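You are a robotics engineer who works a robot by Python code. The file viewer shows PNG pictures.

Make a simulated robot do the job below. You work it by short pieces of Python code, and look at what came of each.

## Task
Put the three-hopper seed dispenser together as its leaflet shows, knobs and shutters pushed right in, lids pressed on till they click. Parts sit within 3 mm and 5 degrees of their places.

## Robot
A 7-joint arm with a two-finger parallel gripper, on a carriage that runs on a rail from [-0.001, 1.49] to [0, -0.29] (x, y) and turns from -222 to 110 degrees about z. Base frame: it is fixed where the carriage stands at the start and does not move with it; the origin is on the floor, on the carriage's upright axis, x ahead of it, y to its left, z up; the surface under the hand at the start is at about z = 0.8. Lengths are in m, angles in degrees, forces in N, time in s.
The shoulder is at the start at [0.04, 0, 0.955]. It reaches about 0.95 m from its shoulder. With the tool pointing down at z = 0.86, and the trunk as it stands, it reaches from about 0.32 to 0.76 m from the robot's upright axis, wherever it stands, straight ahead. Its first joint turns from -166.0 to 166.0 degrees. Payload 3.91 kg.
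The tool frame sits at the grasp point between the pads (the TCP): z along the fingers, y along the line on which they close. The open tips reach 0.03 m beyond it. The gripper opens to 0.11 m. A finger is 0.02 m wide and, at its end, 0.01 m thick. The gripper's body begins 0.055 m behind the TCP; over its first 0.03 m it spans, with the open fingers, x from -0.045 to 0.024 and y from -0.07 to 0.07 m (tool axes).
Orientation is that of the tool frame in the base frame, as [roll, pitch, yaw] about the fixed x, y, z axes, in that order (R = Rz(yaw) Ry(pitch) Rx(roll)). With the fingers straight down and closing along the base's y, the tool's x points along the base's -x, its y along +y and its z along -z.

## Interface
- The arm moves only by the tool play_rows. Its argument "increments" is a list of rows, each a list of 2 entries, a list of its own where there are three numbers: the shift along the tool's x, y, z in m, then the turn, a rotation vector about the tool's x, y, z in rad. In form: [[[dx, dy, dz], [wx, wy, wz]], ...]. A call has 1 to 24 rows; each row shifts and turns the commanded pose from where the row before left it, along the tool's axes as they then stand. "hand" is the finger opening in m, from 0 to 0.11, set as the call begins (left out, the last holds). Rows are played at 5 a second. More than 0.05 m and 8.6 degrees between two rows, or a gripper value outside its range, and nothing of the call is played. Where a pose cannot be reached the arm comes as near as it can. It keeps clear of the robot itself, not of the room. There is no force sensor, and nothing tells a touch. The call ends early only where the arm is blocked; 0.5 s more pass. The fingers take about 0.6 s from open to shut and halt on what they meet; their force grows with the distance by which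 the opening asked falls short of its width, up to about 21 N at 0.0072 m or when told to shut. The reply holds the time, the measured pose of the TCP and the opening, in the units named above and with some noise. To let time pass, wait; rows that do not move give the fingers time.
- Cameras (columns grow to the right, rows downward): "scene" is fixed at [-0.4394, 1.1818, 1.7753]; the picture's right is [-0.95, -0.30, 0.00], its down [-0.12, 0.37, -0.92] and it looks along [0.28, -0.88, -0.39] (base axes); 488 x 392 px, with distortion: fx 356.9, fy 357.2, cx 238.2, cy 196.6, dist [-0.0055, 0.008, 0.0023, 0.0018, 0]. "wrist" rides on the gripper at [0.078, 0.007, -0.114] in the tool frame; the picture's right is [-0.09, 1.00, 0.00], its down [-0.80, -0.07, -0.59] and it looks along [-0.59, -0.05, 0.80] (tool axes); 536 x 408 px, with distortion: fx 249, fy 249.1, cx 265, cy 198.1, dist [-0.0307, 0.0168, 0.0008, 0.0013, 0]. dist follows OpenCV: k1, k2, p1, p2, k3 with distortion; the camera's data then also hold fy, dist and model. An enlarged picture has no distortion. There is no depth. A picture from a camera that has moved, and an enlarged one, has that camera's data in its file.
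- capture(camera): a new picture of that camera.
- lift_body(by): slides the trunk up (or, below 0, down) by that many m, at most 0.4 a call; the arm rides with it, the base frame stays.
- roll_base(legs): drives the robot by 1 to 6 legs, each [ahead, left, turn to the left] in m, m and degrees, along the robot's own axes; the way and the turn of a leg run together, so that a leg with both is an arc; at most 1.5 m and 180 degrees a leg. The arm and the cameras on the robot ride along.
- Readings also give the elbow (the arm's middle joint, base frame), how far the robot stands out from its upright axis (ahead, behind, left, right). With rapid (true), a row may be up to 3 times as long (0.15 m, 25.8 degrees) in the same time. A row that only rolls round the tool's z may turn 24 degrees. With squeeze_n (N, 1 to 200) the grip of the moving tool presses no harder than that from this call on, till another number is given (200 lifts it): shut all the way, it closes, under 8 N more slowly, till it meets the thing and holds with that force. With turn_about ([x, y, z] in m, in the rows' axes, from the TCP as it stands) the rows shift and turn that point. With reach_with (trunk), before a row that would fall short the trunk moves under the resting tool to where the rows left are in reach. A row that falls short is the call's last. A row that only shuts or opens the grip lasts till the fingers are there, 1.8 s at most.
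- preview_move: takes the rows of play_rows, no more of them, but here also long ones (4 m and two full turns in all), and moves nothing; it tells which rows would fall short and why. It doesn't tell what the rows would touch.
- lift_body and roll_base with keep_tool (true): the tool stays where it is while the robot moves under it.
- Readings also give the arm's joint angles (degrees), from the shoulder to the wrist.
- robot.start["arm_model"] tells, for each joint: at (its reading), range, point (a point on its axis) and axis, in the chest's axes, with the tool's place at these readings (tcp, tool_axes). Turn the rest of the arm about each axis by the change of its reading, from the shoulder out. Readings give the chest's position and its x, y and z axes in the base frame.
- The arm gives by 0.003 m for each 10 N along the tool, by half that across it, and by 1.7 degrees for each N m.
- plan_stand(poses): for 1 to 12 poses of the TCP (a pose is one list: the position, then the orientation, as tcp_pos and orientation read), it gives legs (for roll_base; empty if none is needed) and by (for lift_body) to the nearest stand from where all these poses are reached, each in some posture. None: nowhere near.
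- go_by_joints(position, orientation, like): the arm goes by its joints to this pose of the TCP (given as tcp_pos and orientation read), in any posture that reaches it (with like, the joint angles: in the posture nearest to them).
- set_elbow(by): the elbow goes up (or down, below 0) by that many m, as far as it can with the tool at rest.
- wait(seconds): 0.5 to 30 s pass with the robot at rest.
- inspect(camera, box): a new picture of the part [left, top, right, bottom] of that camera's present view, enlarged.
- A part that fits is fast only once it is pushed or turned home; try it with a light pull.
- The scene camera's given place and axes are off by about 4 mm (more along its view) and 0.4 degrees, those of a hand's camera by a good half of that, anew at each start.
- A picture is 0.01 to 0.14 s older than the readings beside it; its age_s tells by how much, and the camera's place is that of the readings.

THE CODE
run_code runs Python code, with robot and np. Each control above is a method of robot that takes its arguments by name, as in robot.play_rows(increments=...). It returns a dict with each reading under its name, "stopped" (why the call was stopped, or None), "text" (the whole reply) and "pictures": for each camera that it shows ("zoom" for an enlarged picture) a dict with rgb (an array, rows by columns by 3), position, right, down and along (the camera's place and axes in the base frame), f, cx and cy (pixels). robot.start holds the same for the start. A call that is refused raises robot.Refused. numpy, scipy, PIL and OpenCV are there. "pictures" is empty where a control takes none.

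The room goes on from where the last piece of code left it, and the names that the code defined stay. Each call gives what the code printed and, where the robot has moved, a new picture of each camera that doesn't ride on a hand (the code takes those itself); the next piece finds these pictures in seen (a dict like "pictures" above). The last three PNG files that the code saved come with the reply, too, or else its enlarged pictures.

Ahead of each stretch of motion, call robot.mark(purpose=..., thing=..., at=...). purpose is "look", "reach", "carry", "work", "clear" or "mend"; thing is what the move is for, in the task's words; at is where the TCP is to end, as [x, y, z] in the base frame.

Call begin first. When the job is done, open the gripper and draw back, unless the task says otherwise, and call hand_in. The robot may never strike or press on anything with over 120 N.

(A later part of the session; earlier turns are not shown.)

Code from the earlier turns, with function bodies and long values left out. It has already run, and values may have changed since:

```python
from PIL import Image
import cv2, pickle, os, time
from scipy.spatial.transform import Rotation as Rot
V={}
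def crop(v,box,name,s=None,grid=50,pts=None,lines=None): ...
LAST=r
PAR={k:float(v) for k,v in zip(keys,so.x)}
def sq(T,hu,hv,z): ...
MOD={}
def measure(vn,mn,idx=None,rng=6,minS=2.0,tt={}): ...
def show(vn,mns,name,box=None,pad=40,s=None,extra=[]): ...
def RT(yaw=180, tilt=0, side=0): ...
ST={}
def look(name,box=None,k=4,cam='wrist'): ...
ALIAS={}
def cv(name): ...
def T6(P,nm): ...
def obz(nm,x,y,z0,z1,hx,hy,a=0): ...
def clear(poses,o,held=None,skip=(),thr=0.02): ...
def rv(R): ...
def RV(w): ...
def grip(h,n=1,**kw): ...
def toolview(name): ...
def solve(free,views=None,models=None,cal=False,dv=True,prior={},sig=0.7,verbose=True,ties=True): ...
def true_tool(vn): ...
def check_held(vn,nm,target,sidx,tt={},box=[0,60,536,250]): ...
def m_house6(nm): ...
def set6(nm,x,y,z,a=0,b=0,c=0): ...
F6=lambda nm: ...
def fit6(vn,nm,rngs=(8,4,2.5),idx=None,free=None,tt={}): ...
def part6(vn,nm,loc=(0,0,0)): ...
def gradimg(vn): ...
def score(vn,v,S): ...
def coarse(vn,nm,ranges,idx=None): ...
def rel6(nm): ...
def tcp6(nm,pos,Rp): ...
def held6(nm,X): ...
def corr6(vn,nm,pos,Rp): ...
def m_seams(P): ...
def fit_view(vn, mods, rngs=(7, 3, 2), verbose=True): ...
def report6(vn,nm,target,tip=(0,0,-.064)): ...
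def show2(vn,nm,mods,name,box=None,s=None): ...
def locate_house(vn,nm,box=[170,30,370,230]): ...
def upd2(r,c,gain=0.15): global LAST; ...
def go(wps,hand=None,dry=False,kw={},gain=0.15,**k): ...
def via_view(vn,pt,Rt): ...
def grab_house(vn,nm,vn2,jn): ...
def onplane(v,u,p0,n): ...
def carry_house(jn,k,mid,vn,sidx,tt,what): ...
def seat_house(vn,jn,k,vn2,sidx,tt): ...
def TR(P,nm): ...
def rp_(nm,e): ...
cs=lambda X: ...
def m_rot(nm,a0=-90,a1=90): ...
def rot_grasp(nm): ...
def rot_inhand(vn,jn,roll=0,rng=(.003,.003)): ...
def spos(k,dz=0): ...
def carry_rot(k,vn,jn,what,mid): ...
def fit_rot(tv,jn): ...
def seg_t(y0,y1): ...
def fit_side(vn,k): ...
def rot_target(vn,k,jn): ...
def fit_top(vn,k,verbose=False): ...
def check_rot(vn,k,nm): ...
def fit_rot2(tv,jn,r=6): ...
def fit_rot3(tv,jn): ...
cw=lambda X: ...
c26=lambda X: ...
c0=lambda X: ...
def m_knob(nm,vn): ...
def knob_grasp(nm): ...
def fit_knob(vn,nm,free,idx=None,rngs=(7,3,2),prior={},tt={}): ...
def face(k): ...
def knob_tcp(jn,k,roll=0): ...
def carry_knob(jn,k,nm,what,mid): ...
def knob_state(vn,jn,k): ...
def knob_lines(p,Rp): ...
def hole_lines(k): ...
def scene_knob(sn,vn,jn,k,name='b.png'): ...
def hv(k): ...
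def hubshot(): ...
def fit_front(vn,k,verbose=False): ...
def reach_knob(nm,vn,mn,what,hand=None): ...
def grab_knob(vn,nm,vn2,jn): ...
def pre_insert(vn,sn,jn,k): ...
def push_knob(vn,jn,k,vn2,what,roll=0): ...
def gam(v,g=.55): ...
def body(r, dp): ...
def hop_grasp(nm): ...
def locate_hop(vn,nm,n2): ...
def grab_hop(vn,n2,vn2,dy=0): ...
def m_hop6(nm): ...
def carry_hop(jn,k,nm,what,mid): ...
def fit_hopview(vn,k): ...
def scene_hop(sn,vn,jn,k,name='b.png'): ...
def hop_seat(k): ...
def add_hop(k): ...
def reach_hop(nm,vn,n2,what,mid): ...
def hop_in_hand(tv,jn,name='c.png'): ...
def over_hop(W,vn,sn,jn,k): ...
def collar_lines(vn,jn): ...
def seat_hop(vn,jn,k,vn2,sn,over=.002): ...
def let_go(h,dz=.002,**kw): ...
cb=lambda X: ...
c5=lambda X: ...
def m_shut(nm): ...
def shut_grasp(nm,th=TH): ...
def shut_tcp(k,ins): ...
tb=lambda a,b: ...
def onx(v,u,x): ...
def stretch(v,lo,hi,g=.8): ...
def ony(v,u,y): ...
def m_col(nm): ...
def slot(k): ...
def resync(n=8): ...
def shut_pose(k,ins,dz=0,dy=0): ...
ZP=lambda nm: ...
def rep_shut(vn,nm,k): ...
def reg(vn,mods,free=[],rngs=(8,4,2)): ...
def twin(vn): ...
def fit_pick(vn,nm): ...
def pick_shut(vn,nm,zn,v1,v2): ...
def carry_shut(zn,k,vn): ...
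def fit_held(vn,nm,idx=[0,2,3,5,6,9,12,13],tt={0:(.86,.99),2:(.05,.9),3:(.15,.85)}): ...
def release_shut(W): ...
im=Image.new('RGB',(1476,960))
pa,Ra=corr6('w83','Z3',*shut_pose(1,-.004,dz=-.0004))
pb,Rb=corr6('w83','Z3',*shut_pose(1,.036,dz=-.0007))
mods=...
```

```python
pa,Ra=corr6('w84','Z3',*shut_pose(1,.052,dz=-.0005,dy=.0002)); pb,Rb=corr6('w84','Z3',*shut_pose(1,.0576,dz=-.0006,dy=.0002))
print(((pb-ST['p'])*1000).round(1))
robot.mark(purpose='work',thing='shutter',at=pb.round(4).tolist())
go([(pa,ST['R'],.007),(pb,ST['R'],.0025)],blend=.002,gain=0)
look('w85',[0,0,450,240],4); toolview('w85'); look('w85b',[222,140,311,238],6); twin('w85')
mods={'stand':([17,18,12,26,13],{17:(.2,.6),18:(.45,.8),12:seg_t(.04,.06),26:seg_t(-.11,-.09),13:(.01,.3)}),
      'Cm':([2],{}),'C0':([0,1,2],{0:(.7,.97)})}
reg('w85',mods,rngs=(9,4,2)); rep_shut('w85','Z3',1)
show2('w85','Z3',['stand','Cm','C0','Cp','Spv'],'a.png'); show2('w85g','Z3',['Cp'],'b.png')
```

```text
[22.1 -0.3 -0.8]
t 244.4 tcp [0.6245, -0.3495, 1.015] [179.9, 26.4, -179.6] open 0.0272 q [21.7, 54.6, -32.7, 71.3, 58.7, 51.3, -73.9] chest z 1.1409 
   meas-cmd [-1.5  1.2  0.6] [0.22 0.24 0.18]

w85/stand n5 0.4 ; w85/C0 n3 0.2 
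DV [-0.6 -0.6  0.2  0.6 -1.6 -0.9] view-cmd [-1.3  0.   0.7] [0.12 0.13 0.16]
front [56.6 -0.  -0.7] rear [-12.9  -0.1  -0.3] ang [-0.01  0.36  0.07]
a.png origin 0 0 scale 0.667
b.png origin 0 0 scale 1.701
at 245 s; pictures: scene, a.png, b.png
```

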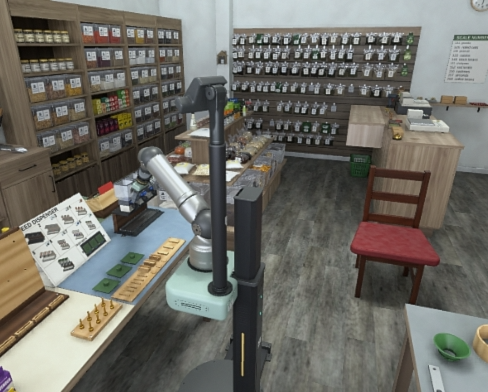

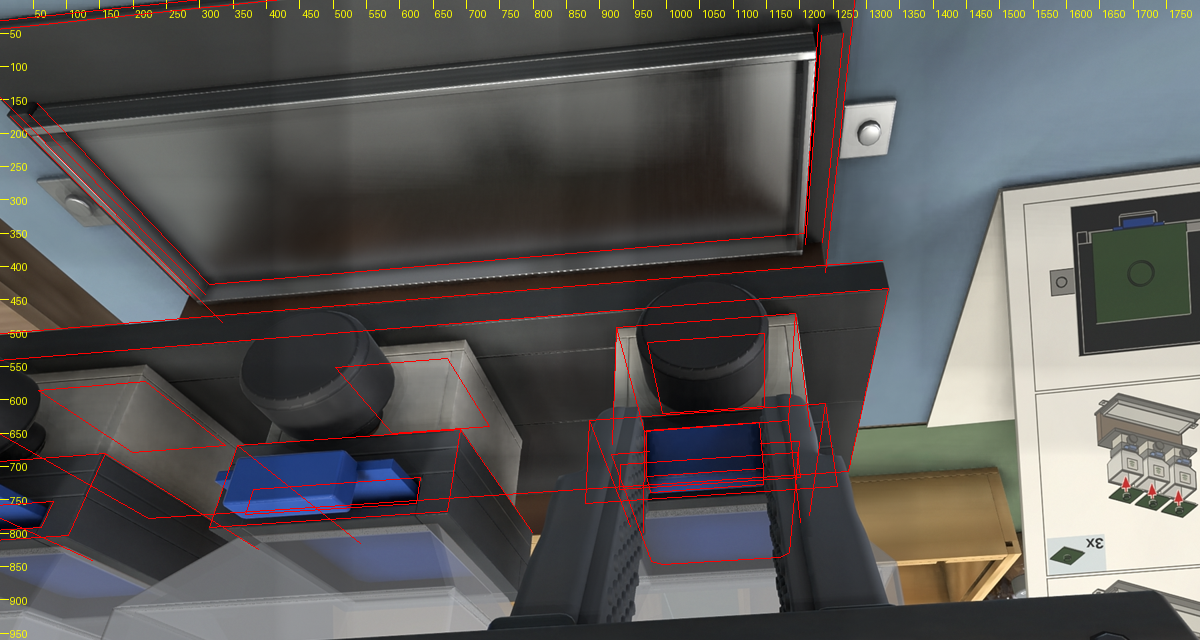

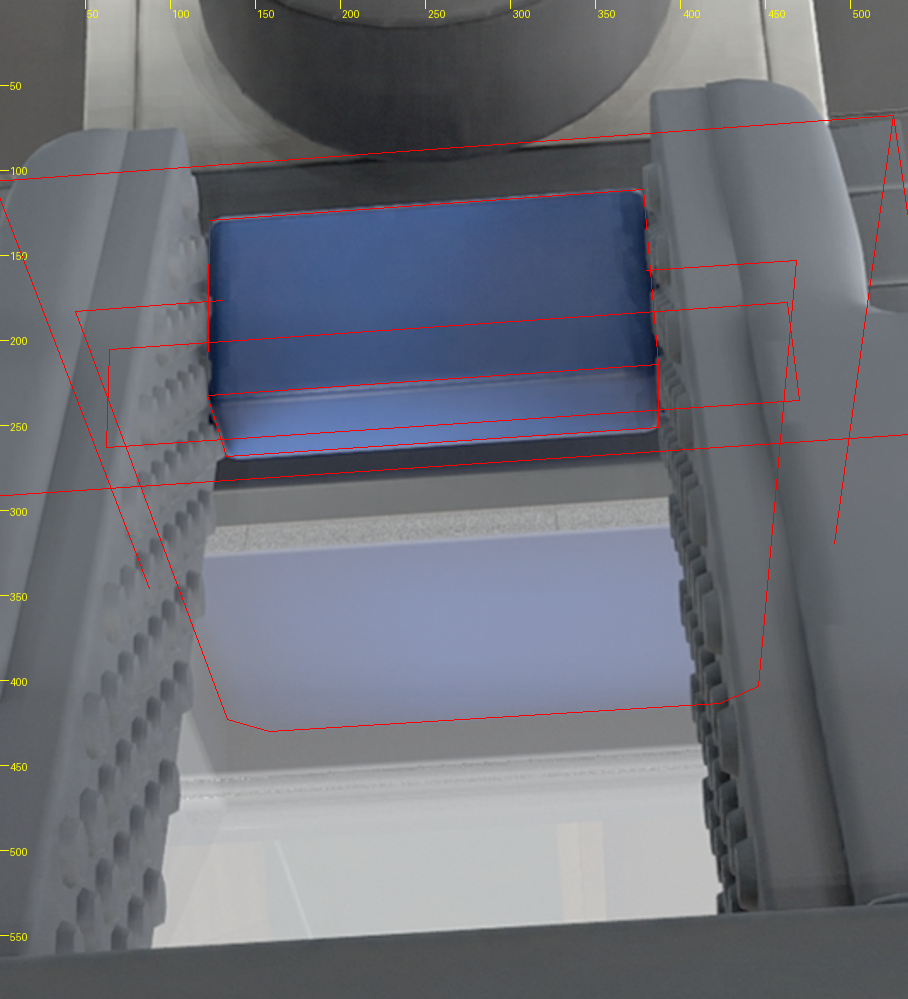

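```python
print([k for k in PAR if k[0] in 'dD'])
PAR.update(dict(dh=.0422,dt=.003,dr=.0115,dk=.016,dp=.0388,dd=.011))
def m_lid(nm):
    def g(P):
        T=T6(P,nm); h=P['dh']
        return sq(T,h,h,-.0003)+sq(T,h,h,-P['dt'])     # 0-3 top edges (-u,+v,+u,-v), 4-7 lower edges
    return g
def circ(nm,r,z,n=24,P=None):
    T=T6(P or PAR,nm); a=np.linspace(0,2*np.pi,n+1); p=[T(r*np.cos(t),r*np.sin(t),z) for t in a]; return list(zip(p[:-1],p[1:]))
for nm,(x,y,a) in dict(D1=(.504,-.089,0),D2=(.505,.02,-6.5),D3=(.491,.134,0)).items():
    set6(nm,x,y,.812,0,0,a); MOD[nm]=m_lid(nm)
ex=lambda: sum([circ(n,PAR['dr'],PAR['dk']) for n in('D1','D2','D3')],[])
show('w0',['D1','D2','D3'],'a.png',extra=ex()); show('w80g',['D1','D2','D3'],'b.png',extra=ex(),box=[0,0,1476,450]); print(V['w0']['rgb'].shape,V['w6']['rgb'].shape); show('w6',['D1','D2','D3'],'c.png',extra=ex())
```

```text
[]
a.png origin 852 242 scale 1.56
b.png origin 0 0 scale 0.813
(1200, 2144, 3) (750, 1260, 3)
c.png origin 0 0 scale 1.333
at 245 s; pictures: a.png, b.png, c.png
```

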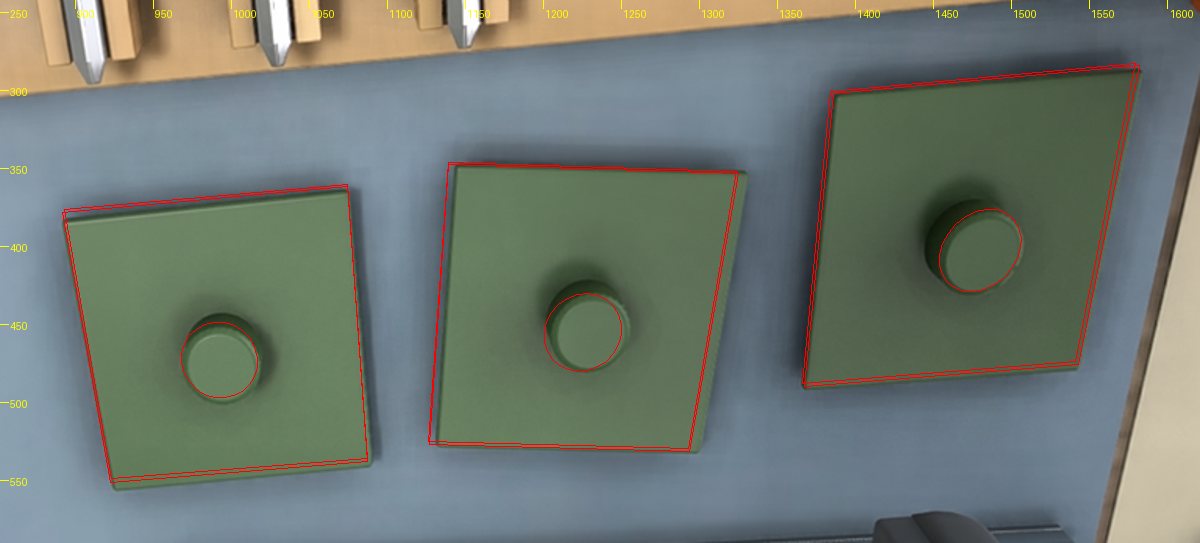

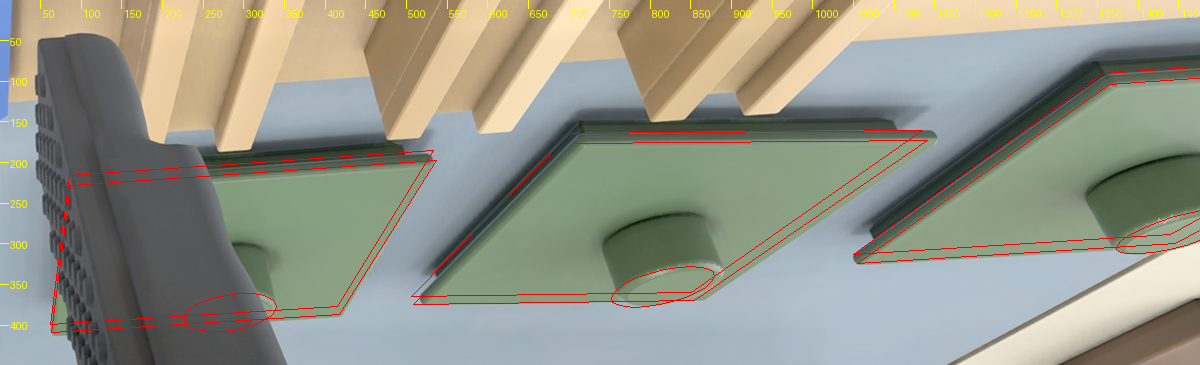

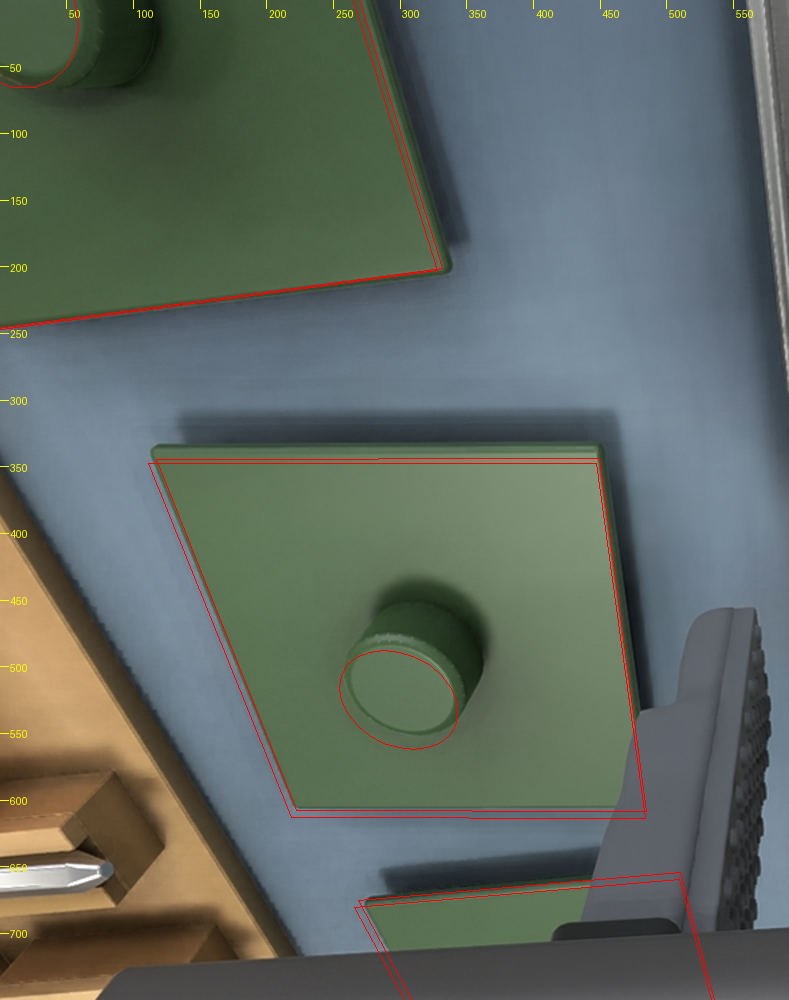

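```python
def m_lid(nm):
    def g(P):
        Q=dict(P); 
        if nm[0]=='D': Q[nm+'z']=P['dz0']
        T=T6(Q,nm); h=P['dh']
        return sq(T,h,h,-.0003)+sq(T,h,h,-P['dt']+.0003)
    return g
PAR['dz0']=.812
for nm in('D1','D2','D3'): MOD[nm]=m_lid(nm)
PAR['D1x']+=.002; PAR['D2y']+=.003; PAR['D2x']+=.001; PAR['D3x']+=.001
def sil(vn,nm):
    v=cv(vn); S=MOD[nm](PAR); c=np.mean([s[0] for s in S[:4]],0); out=[]
    for i in range(4):
        m=(S[i][0]+S[i][1])/2; out.append(i+4 if (v['P']-m)@(m-c)>0 else i)
    return out
jobs=[('w0','D1',None,{}),('w0','D2',None,{}),('w0','D3',None,{}),('w6','D2',[0,1,2,3],{2:(.35,.95),6:(.35,.95),3:(.35,.95)}),('w6','D3',[2,3],{2:(.6,.95),6:(.6,.95),3:(.05,.7)}),
      ('w80g','D2',[1,2],{1:(.05,.6),2:(.55,.95)}),('w80g','D1',[1],{}),('w80g','D3',[2],{2:(.55,.95)})]
for g in(6,3,2):
    for vn,nm,ii,tt in jobs:
        idx=[i for i in sil(vn,nm) if ii is None or i%4 in ii]; measure(vn,nm,idx,rng=g,tt=tt)
    solve([n+c for n in('D1','D2','D3') for c in('x','y','z_r')]+['dz0','dh'],views=['w0','w6','w80g'],models=['D1','D2','D3'],dv=False,ties=False,verbose=g==2)
for n in('D1','D2','D3'): PAR[n+'z']=PAR['dz0']
PAR['dk']=.014; PAR['dr']=.012
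T=T6(PAR,'D2')
ex2=circ('D2',PAR['dr'],PAR['dk']-.001)+circ('D2',PAR['dr'],0)+sq(T,.0388,.0388,-.008)
show('w80g',['D2'],'a.png',extra=ex2,box=[490,120,1190,400]); show('w6',['D2'],'b.png',extra=ex2,box=[90,300,520,640]); crop(gam(V['w82b'],.5),[1050,260,1476,510],'c.png')
```

```text
D1x=0.5066(0.0002) D1y=-0.0886(0.0001) D1z_r=0.74(0.15) D2x=0.5059(0.0001) D2y=0.0227(0.0001) D2z_r=-6.39(0.13) D3x=0.4924(0.0001) D3y=0.1339(0.0001) D3z_r=-0.84(0.15) dz0=0.8122(0.0001) dh=0.0420(0.0001)
w0/D1 n4 0.2 ; w0/D2 n4 0.4 ; w0/D3 n4 0.8 ; w6/D2 n4 0.7 ; w6/D3 n2 0.3 ; w80g/D2 n2 0.1 ; w80g/D1 n1 0.2 ; w80g/D3 n1 0.1 
a.png origin 490 120 scale 1.714
b.png origin 90 300 scale 2.791
at 245 s; pictures: a.png, b.png, c.png
```

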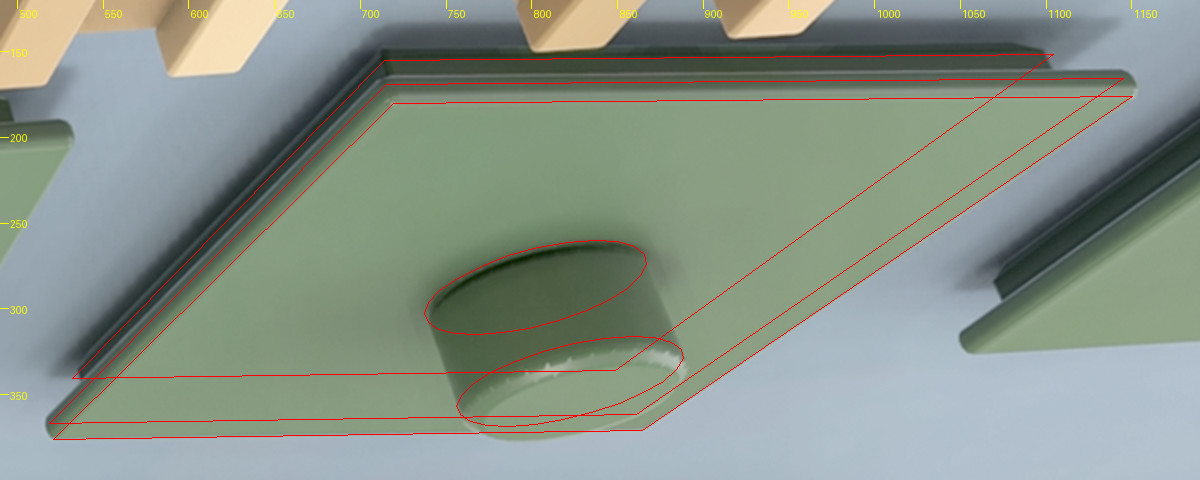

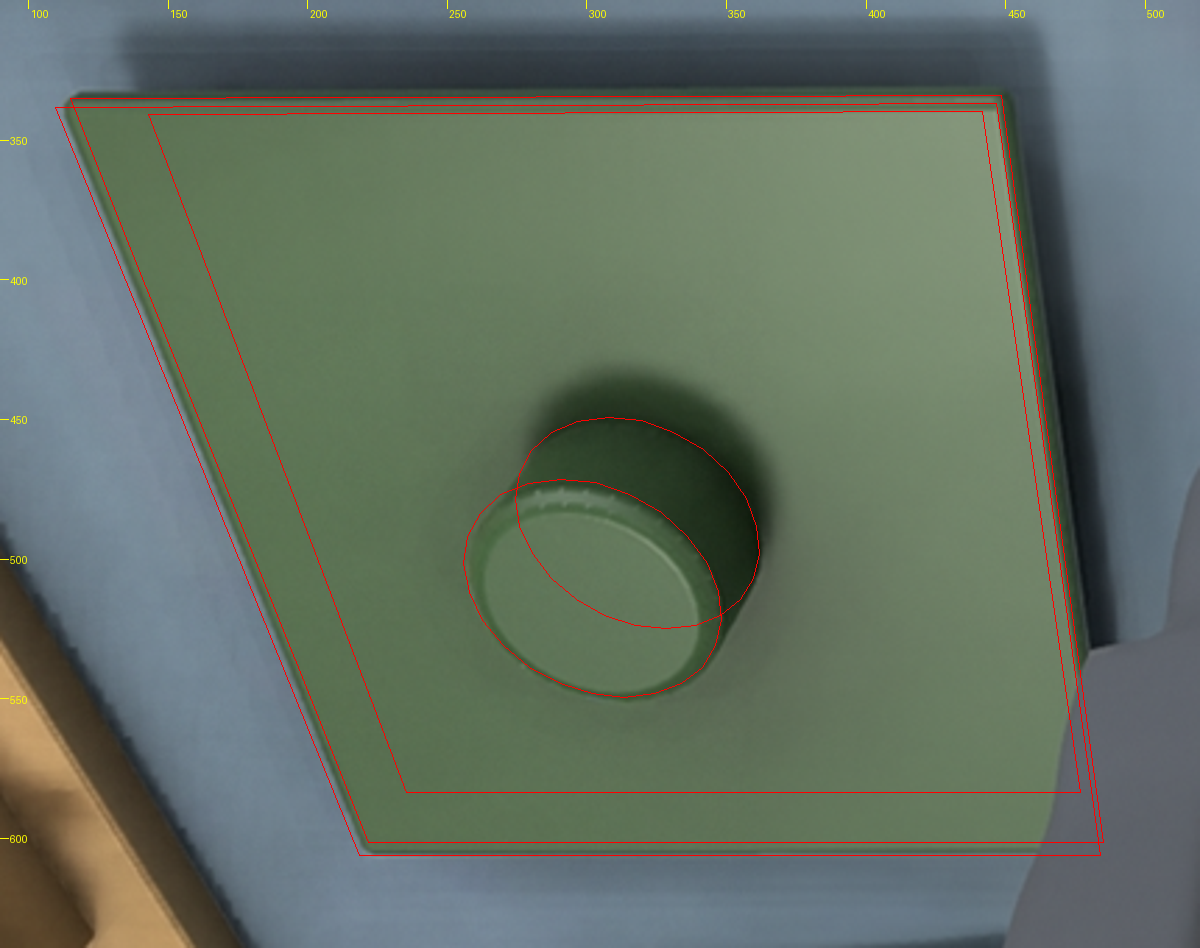

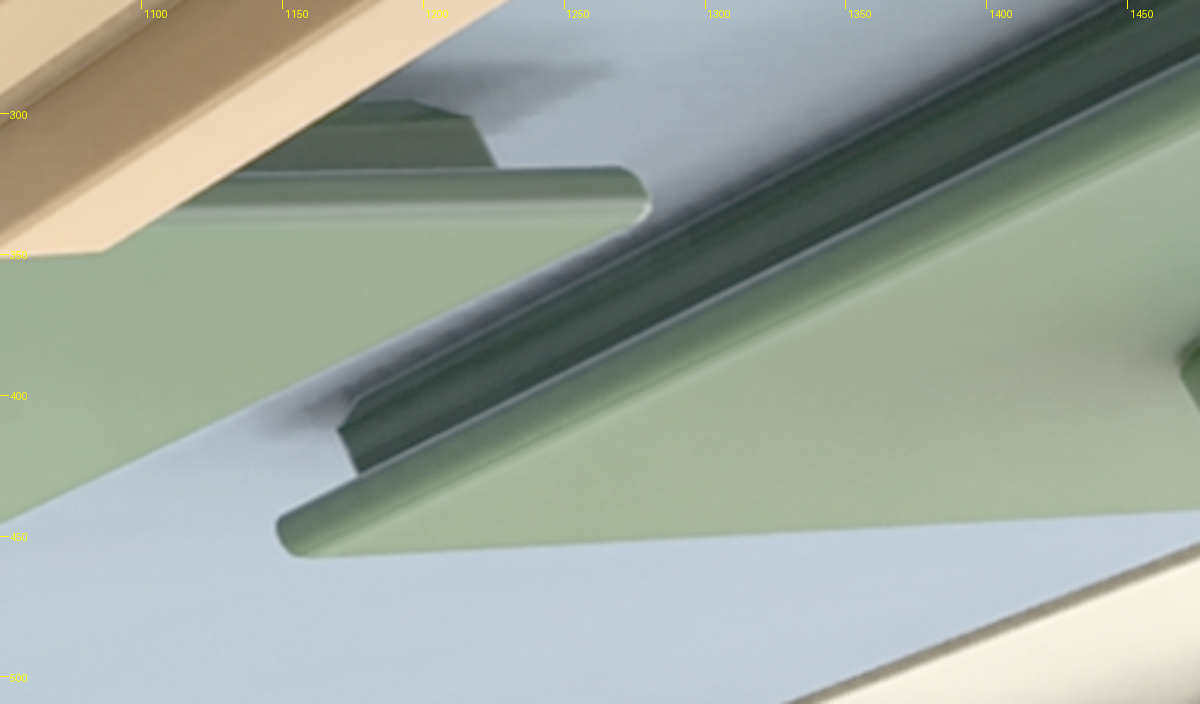

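```python
PAR.update(dt=.0038,dk=.015,dr=.012,dz0=.8126)
for n in('D1','D2','D3'): PAR[n+'z']=PAR['dz0']
for k in(-1,0,1):
    c=slot(k); obz('sh%d'%k,c[0]-.010,c[1],c[2]-.003,c[2]+.012,.010,.0235)
def lid_grasp(nm,gap=.0015):
    return np.array([PAR[nm+'x'],PAR[nm+'y'],PAR['dz0']+gap+.03]),RT(180+PAR[nm+'z_r'])
gl,Rl=lid_grasp('D3'); hov=gl+[0,0,.04]
b1=ST['p']+[-.028,0,.028]
wp=[(b1,ST['R'],.02),(b1+[-.05,.07,.0],None),(hov+[0,-.025,.04],None),(hov,Rl)]
cm=go(wp,dry=True,blend=.025); clear(cm,.042,skip=('sh1',))
release_shut(b1)
robot.mark(purpose='reach',thing='lid',at=gl.round(4).tolist())
go(wp,blend=.025,v=.045)
look('w86',[100,0,440,235],4)
show('w86',['D3','D2'],'a.png',extra=circ('D3',PAR['dr'],PAR['dk']-.002),box=[0,0,1360,940])
```

```text
18 every row is in reach
clear(18 rows): fing-Uf1 5@0, body-U1 7@0, fing-Uc1 7@0, fing-U1 9@0, fing-k1 9@0, fing-h1 16@0
t 245.3 tcp [0.6253, -0.3501, 1.014] [179.9, 26.4, -179.6] open 0.0421 q [21.6, 54.6, -32.7, 71.1, 58.6, 51.4, -73.7] chest z 1.1409 
t 249.2 tcp [0.4916, 0.1344, 0.8835] [-179.6, 0.0, 179.2] open 0.0421 q [-38.6, 47.6, -35.8, 115.3, 50.4, 33.8, -32.0] chest z 1.1406 
   meas-cmd [-0.8  0.5 -0.6] [-0.4   0.01  0.04]
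a.png origin 0 0 scale 0.882
at 249 s; pictures: scene, a.png
```

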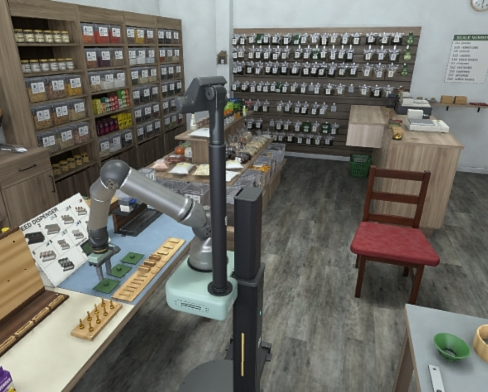

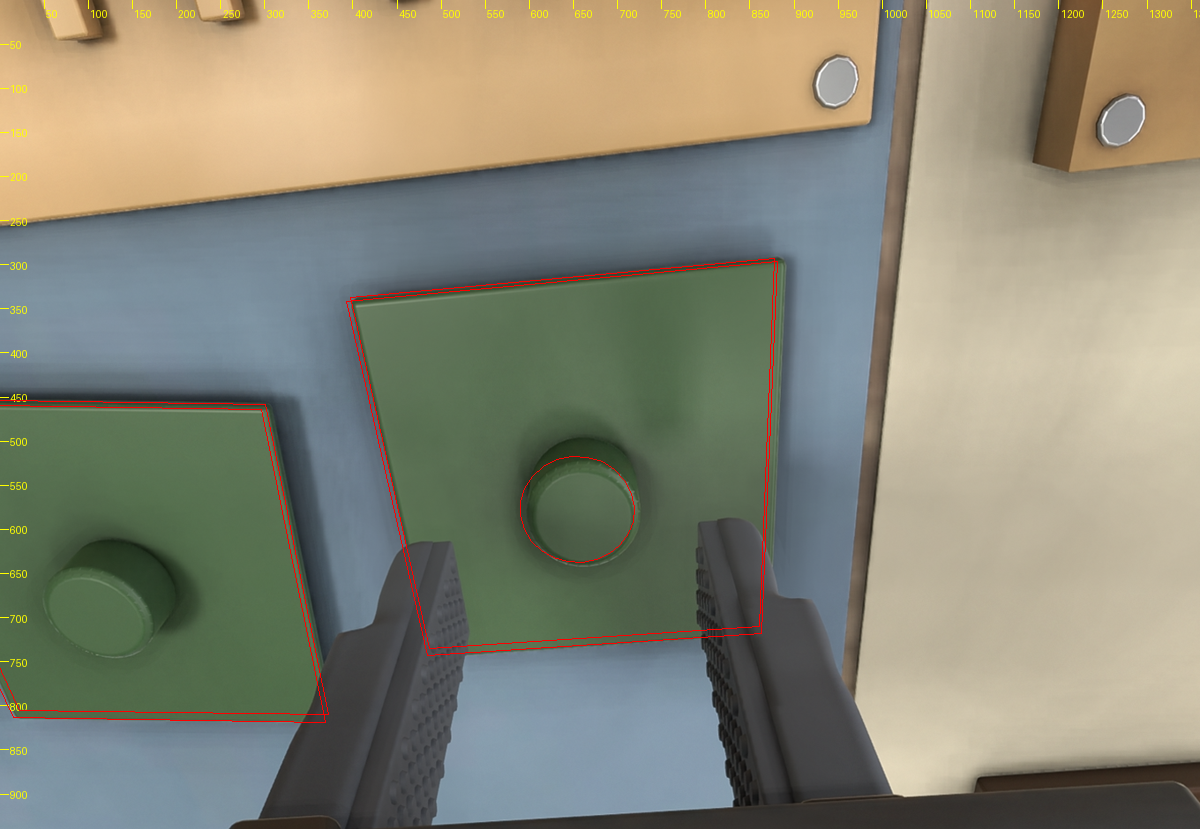

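```python
print(LAST['elbow'])
def m_lid6(nm):
    def g(P):
        T=T6(P,nm); h=P['dh']
        return sq(T,h,h,-.001)+sq(T,h,h,-P['dt']+.001)+circ(nm,P['dr'],P['dk']-.002,P=P)+circ(nm,P['dr']-.002,P['dk'],P=P)
    return g
for n in('D1','D2','D3'): MOD[n]=m_lid6(n)
PAR['dh']=.0421
def fit_lid(vn,nm,tt,free=('x','y','z','z_r'),rngs=(10,5,3),prior={}):
    for g in rngs:
        idx=sil(vn,nm); measure(vn,nm,idx,rng=g,tt={i:tt[i%4] for i in idx if i%4 in tt})
        solve([nm+c for c in free],views=[vn],models=[nm],dv=False,ties=False,prior=prior,verbose=g==rngs[-1])
TL={1:(.05,.55),2:(.25,.85),3:(.45,.95)}
fit_lid('w86','D3',TL)
print('view-cmd',((true_tool('w86')[0]-ST['cp'])*1000).round(1))
V['w86g']=gam(V['w86'],.6); ALIAS['w86g']='w86'
show('w86g',['D3'],'a.png',pad=30); crop(V['w86g'],[760,270,920,400],'b.png',lines=MOD['D3'](PAR)[:8]); crop(V['w86g'],[380,310,540,440],'c.png',lines=MOD['D3'](PAR)[:8])
```

```text
[0.2893, 0.2313, 1.3751]
D3x=0.4933(0.0001) D3y=0.1350(0.0001) D3z=0.8133(0.0003) D3z_r=-0.43(0.12)
w86/D3 n4 0.6 [2]
view-cmd [ 0.3  0.3 -0.3]
a.png origin 368 267 scale 1.961
at 249 s; pictures: a.png, b.png, c.png
```

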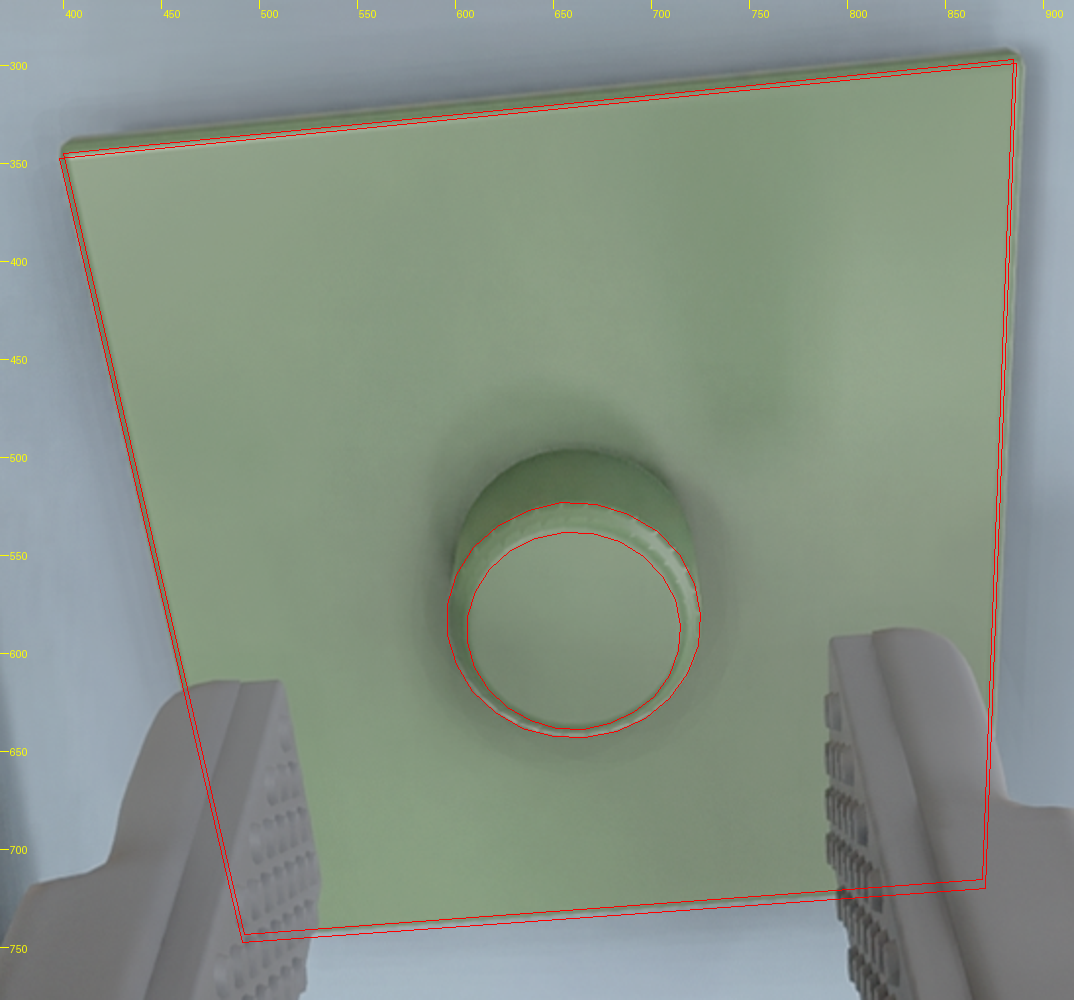

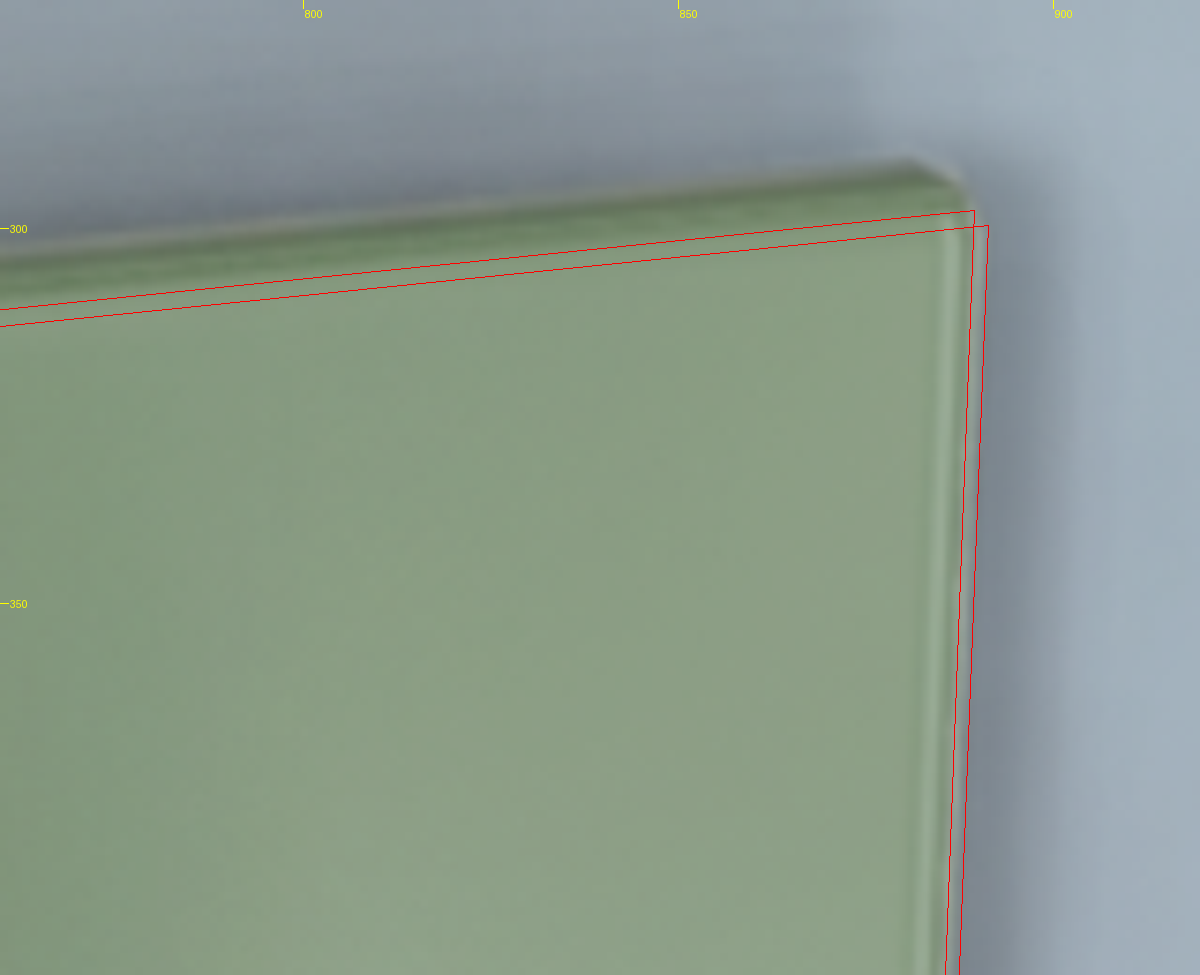

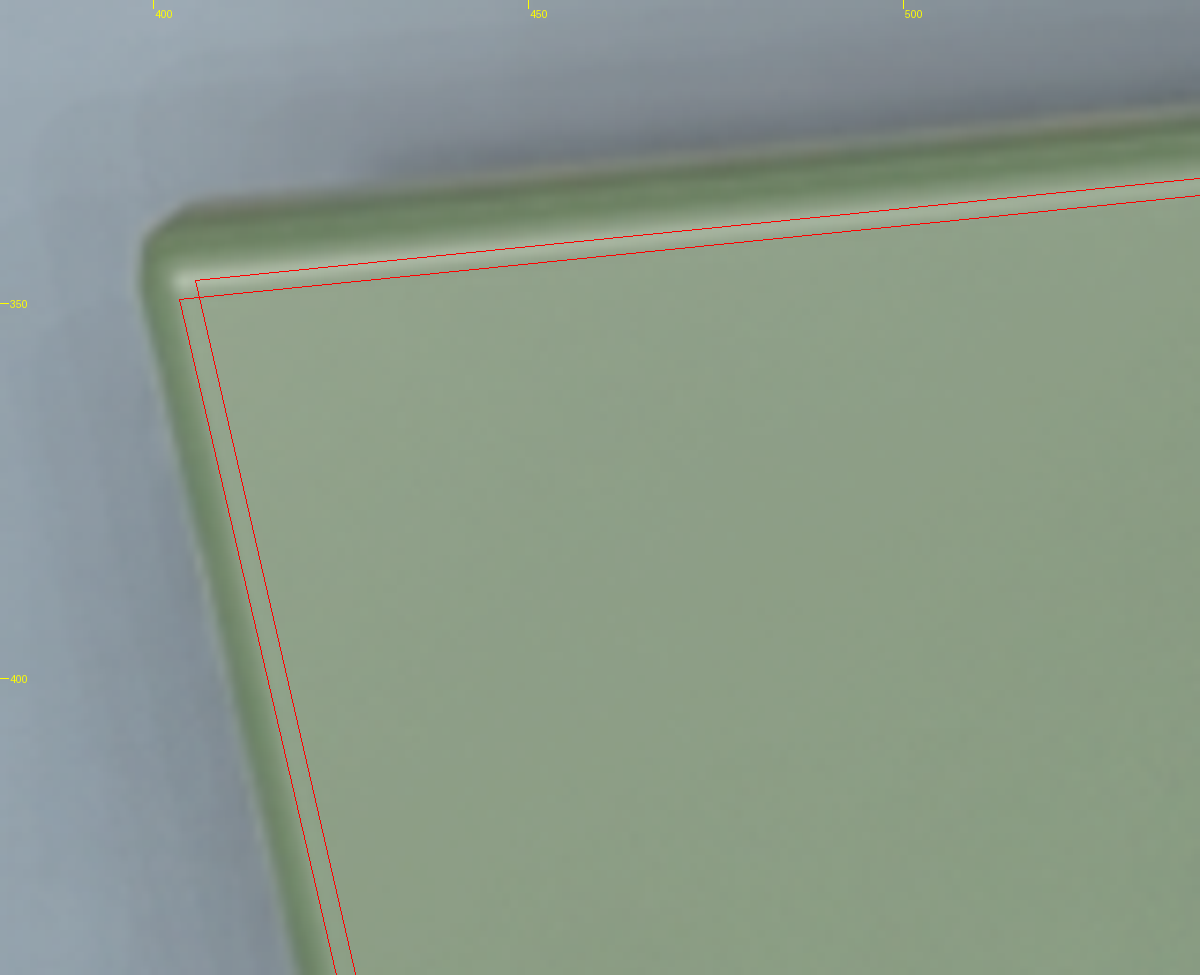

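```python
def chroma(vn):
    v=dict(V[vn]); a=cv2.GaussianBlur(v['rgb'].astype(np.float32),(0,0),.8)+6
    c=(2*a[...,1]-a[...,0]-a[...,2])/a.sum(2)
    v['rgb']=np.repeat(np.clip(40+c*800,0,255)[...,None],3,2).astype(np.uint8); V[vn+'k']=v; ALIAS[vn+'k']=ALIAS.get(vn,vn); return vn+'k'
chroma('w86'); PAR['D3x']-=.0007
fit_lid('w86k','D3',TL)
show('w86k',['D3'],'a.png',pad=30); show('w86g',['D3'],'b.png',pad=30)
```

```text
D3x=0.4922(0.0001) D3y=0.1352(0.0001) D3z=0.8142(0.0002) D3z_r=-0.65(0.11)
w86k/D3 n4 0.3 
a.png origin 367 261 scale 1.946
b.png origin 367 261 scale 1.946
at 249 s; pictures: a.png, b.png
```

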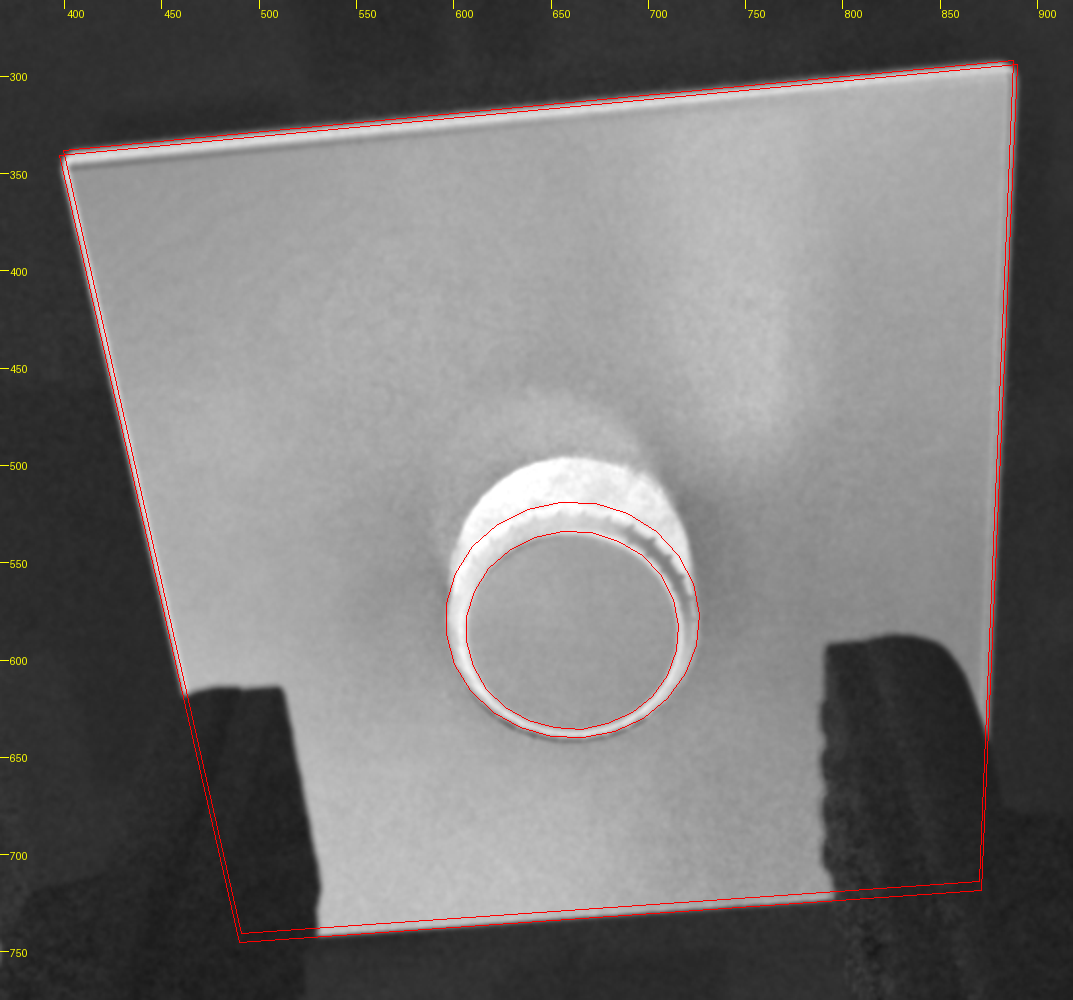

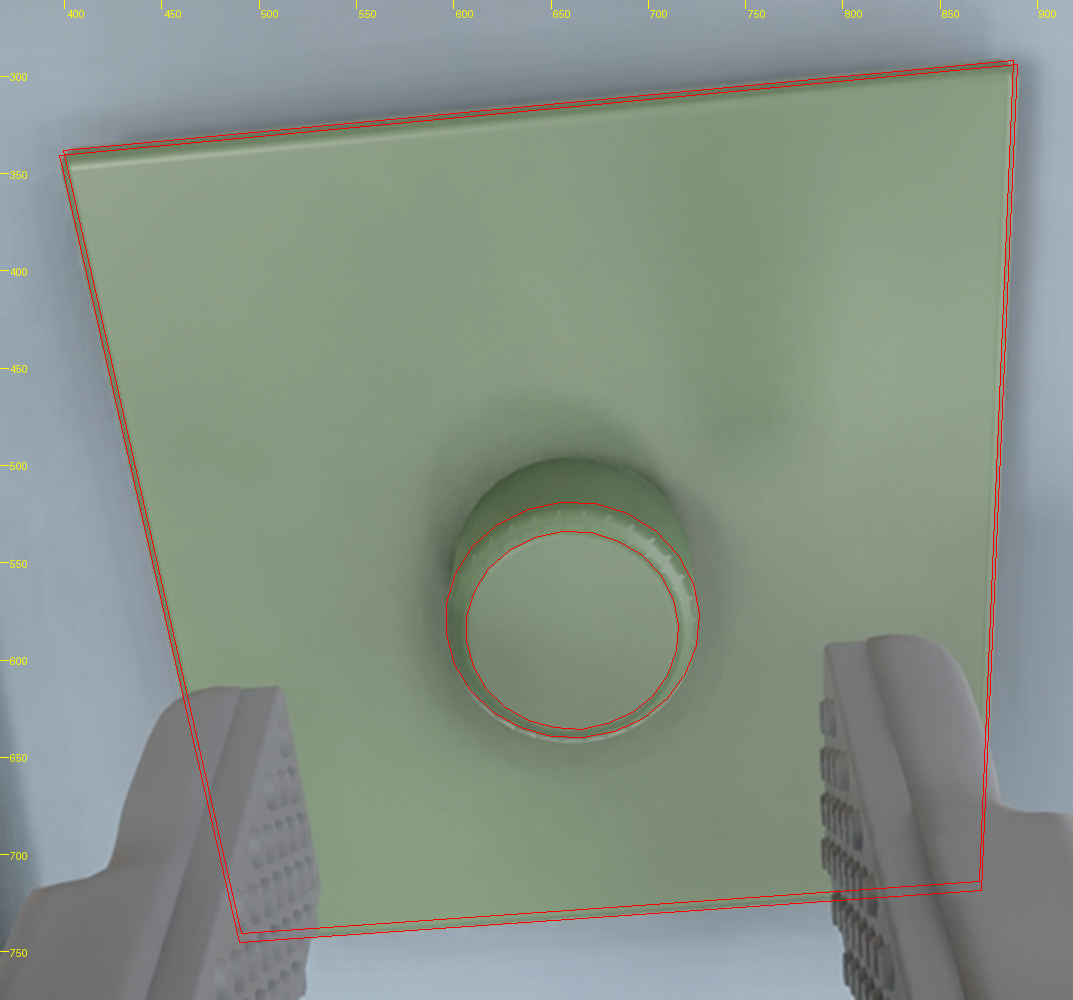

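```python
PAR['dh']=.0424; PAR['dk']=.016
fit_lid('w86k','D3',TL,rngs=(4,3))
def lid_grasp(nm,gap=.0015): return np.array([PAR[nm+'x'],PAR[nm+'y'],PAR[nm+'z']+gap+.03]),RT(180+PAR[nm+'z_r'])
TH2={0:(.08,.92),1:(.04,.4),2:(.36,.68),3:(.58,.96)}
def pick_lid(vn,nm,zn,v1):
    g,Rg_=lid_grasp(nm); tp,tR=via_view(vn,g,Rg_); print(tp.round(4),np.degrees(rv(tR@ST['R'].T)).round(2))
    tR=Rot.from_rotvec(.6*rv(tR@Rg_.T)).as_matrix()@Rg_
    go([(tp,tR,.018)],hand=.033)
    look(v1,[150,40,400,235],4); toolview(v1); chroma(v1+'t')
    MOD[zn]=m_lid6(zn); set6(zn,0,0,-.0315,0,0,0)
    fit_lid(v1+'tk',zn,TH2,free=('x','y','z','x_r','y_r','z_r'),rngs=(12,5,3),prior={zn+'x_r':(0,.3),zn+'y_r':(0,.3)})
    show(v1+'t',[zn],'a.png',box=[0,0,1000,780])
pick_lid('w86','D3','E3','w87')
```

```text
D3x=0.4927(0.0001) D3y=0.1351(0.0001) D3z=0.8130(0.0002) D3z_r=-0.65(0.11)
w86k/D3 n4 0.3 
[0.4924 0.1348 0.8448] [0.29 0.02 0.19]
t 250.3 tcp [0.4932, 0.1355, 0.8444] [179.8, -0.1, 179.3] open 0.0331 q [-35.7, 52.2, -31.9, 113.8, 55.4, 30.8, -36.0] chest z 1.142 
   meas-cmd [ 0.8  0.7 -0.4] [ 0.06  0.09 -0.05]
E3x=-0.0008(0.0001) E3y=-0.0007(0.0001) E3z=-0.0316(0.0002) E3x_r=-0.05(0.27) E3y_r=0.19(0.15) E3z_r=0.22(0.11)
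w87tk/E3 n4 0.1 
a.png origin 0 0 scale 1.2
at 250 s; pictures: scene, a.png
```

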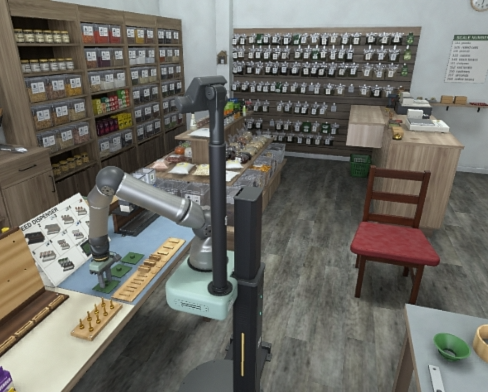

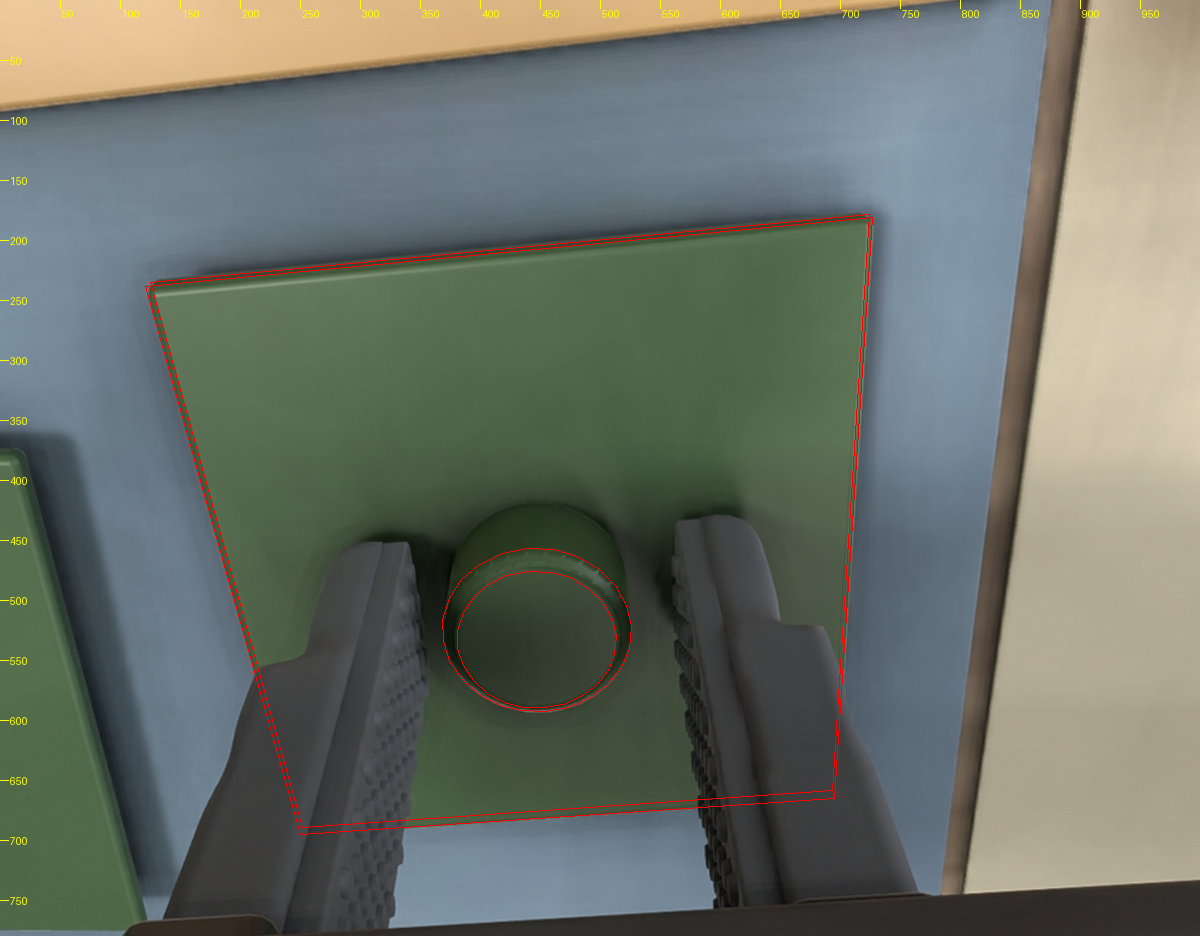

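```python
def close_lid(zn,vn):
    grip(.018,squeeze_n=6)
    look(vn,[150,40,400,235],4); toolview(vn); chroma(vn+'t')
    fit_held_lid(vn,zn); show(vn+'t',[zn],'a.png',box=[0,0,1000,780])
TH3={0:(.08,.92),1:(.04,.5),2:(.4,.64),3:(.5,.96)}
def fit_held_lid(vn,zn):
    fit_lid(vn+'tk',zn,TH3,free=('x','y','z','x_r','y_r','z_r'),rngs=(12,5,3),prior={zn+'x_r':(0,.3),zn+'y_r':(PAR[zn+'y_r'],.5),zn+'z':(PAR[zn+'z'],.0006)})
close_lid('E3','w88')
```

```text
t 251.5 tcp [0.4933, 0.1355, 0.8445] [179.8, -0.1, 179.3] open 0.0234 q [-35.6, 52.2, -31.9, 113.8, 55.4, 30.8, -36.0] chest z 1.142 
E3x=-0.0009(0.0001) E3y=0.0004(0.0001) E3z=-0.0316(0.0001) E3x_r=-0.00(0.27) E3y_r=0.25(0.16) E3z_r=0.25(0.10)
w88tk/E3 n4 0.0 
a.png origin 0 0 scale 1.2
at 252 s; pictures: scene, a.png
```

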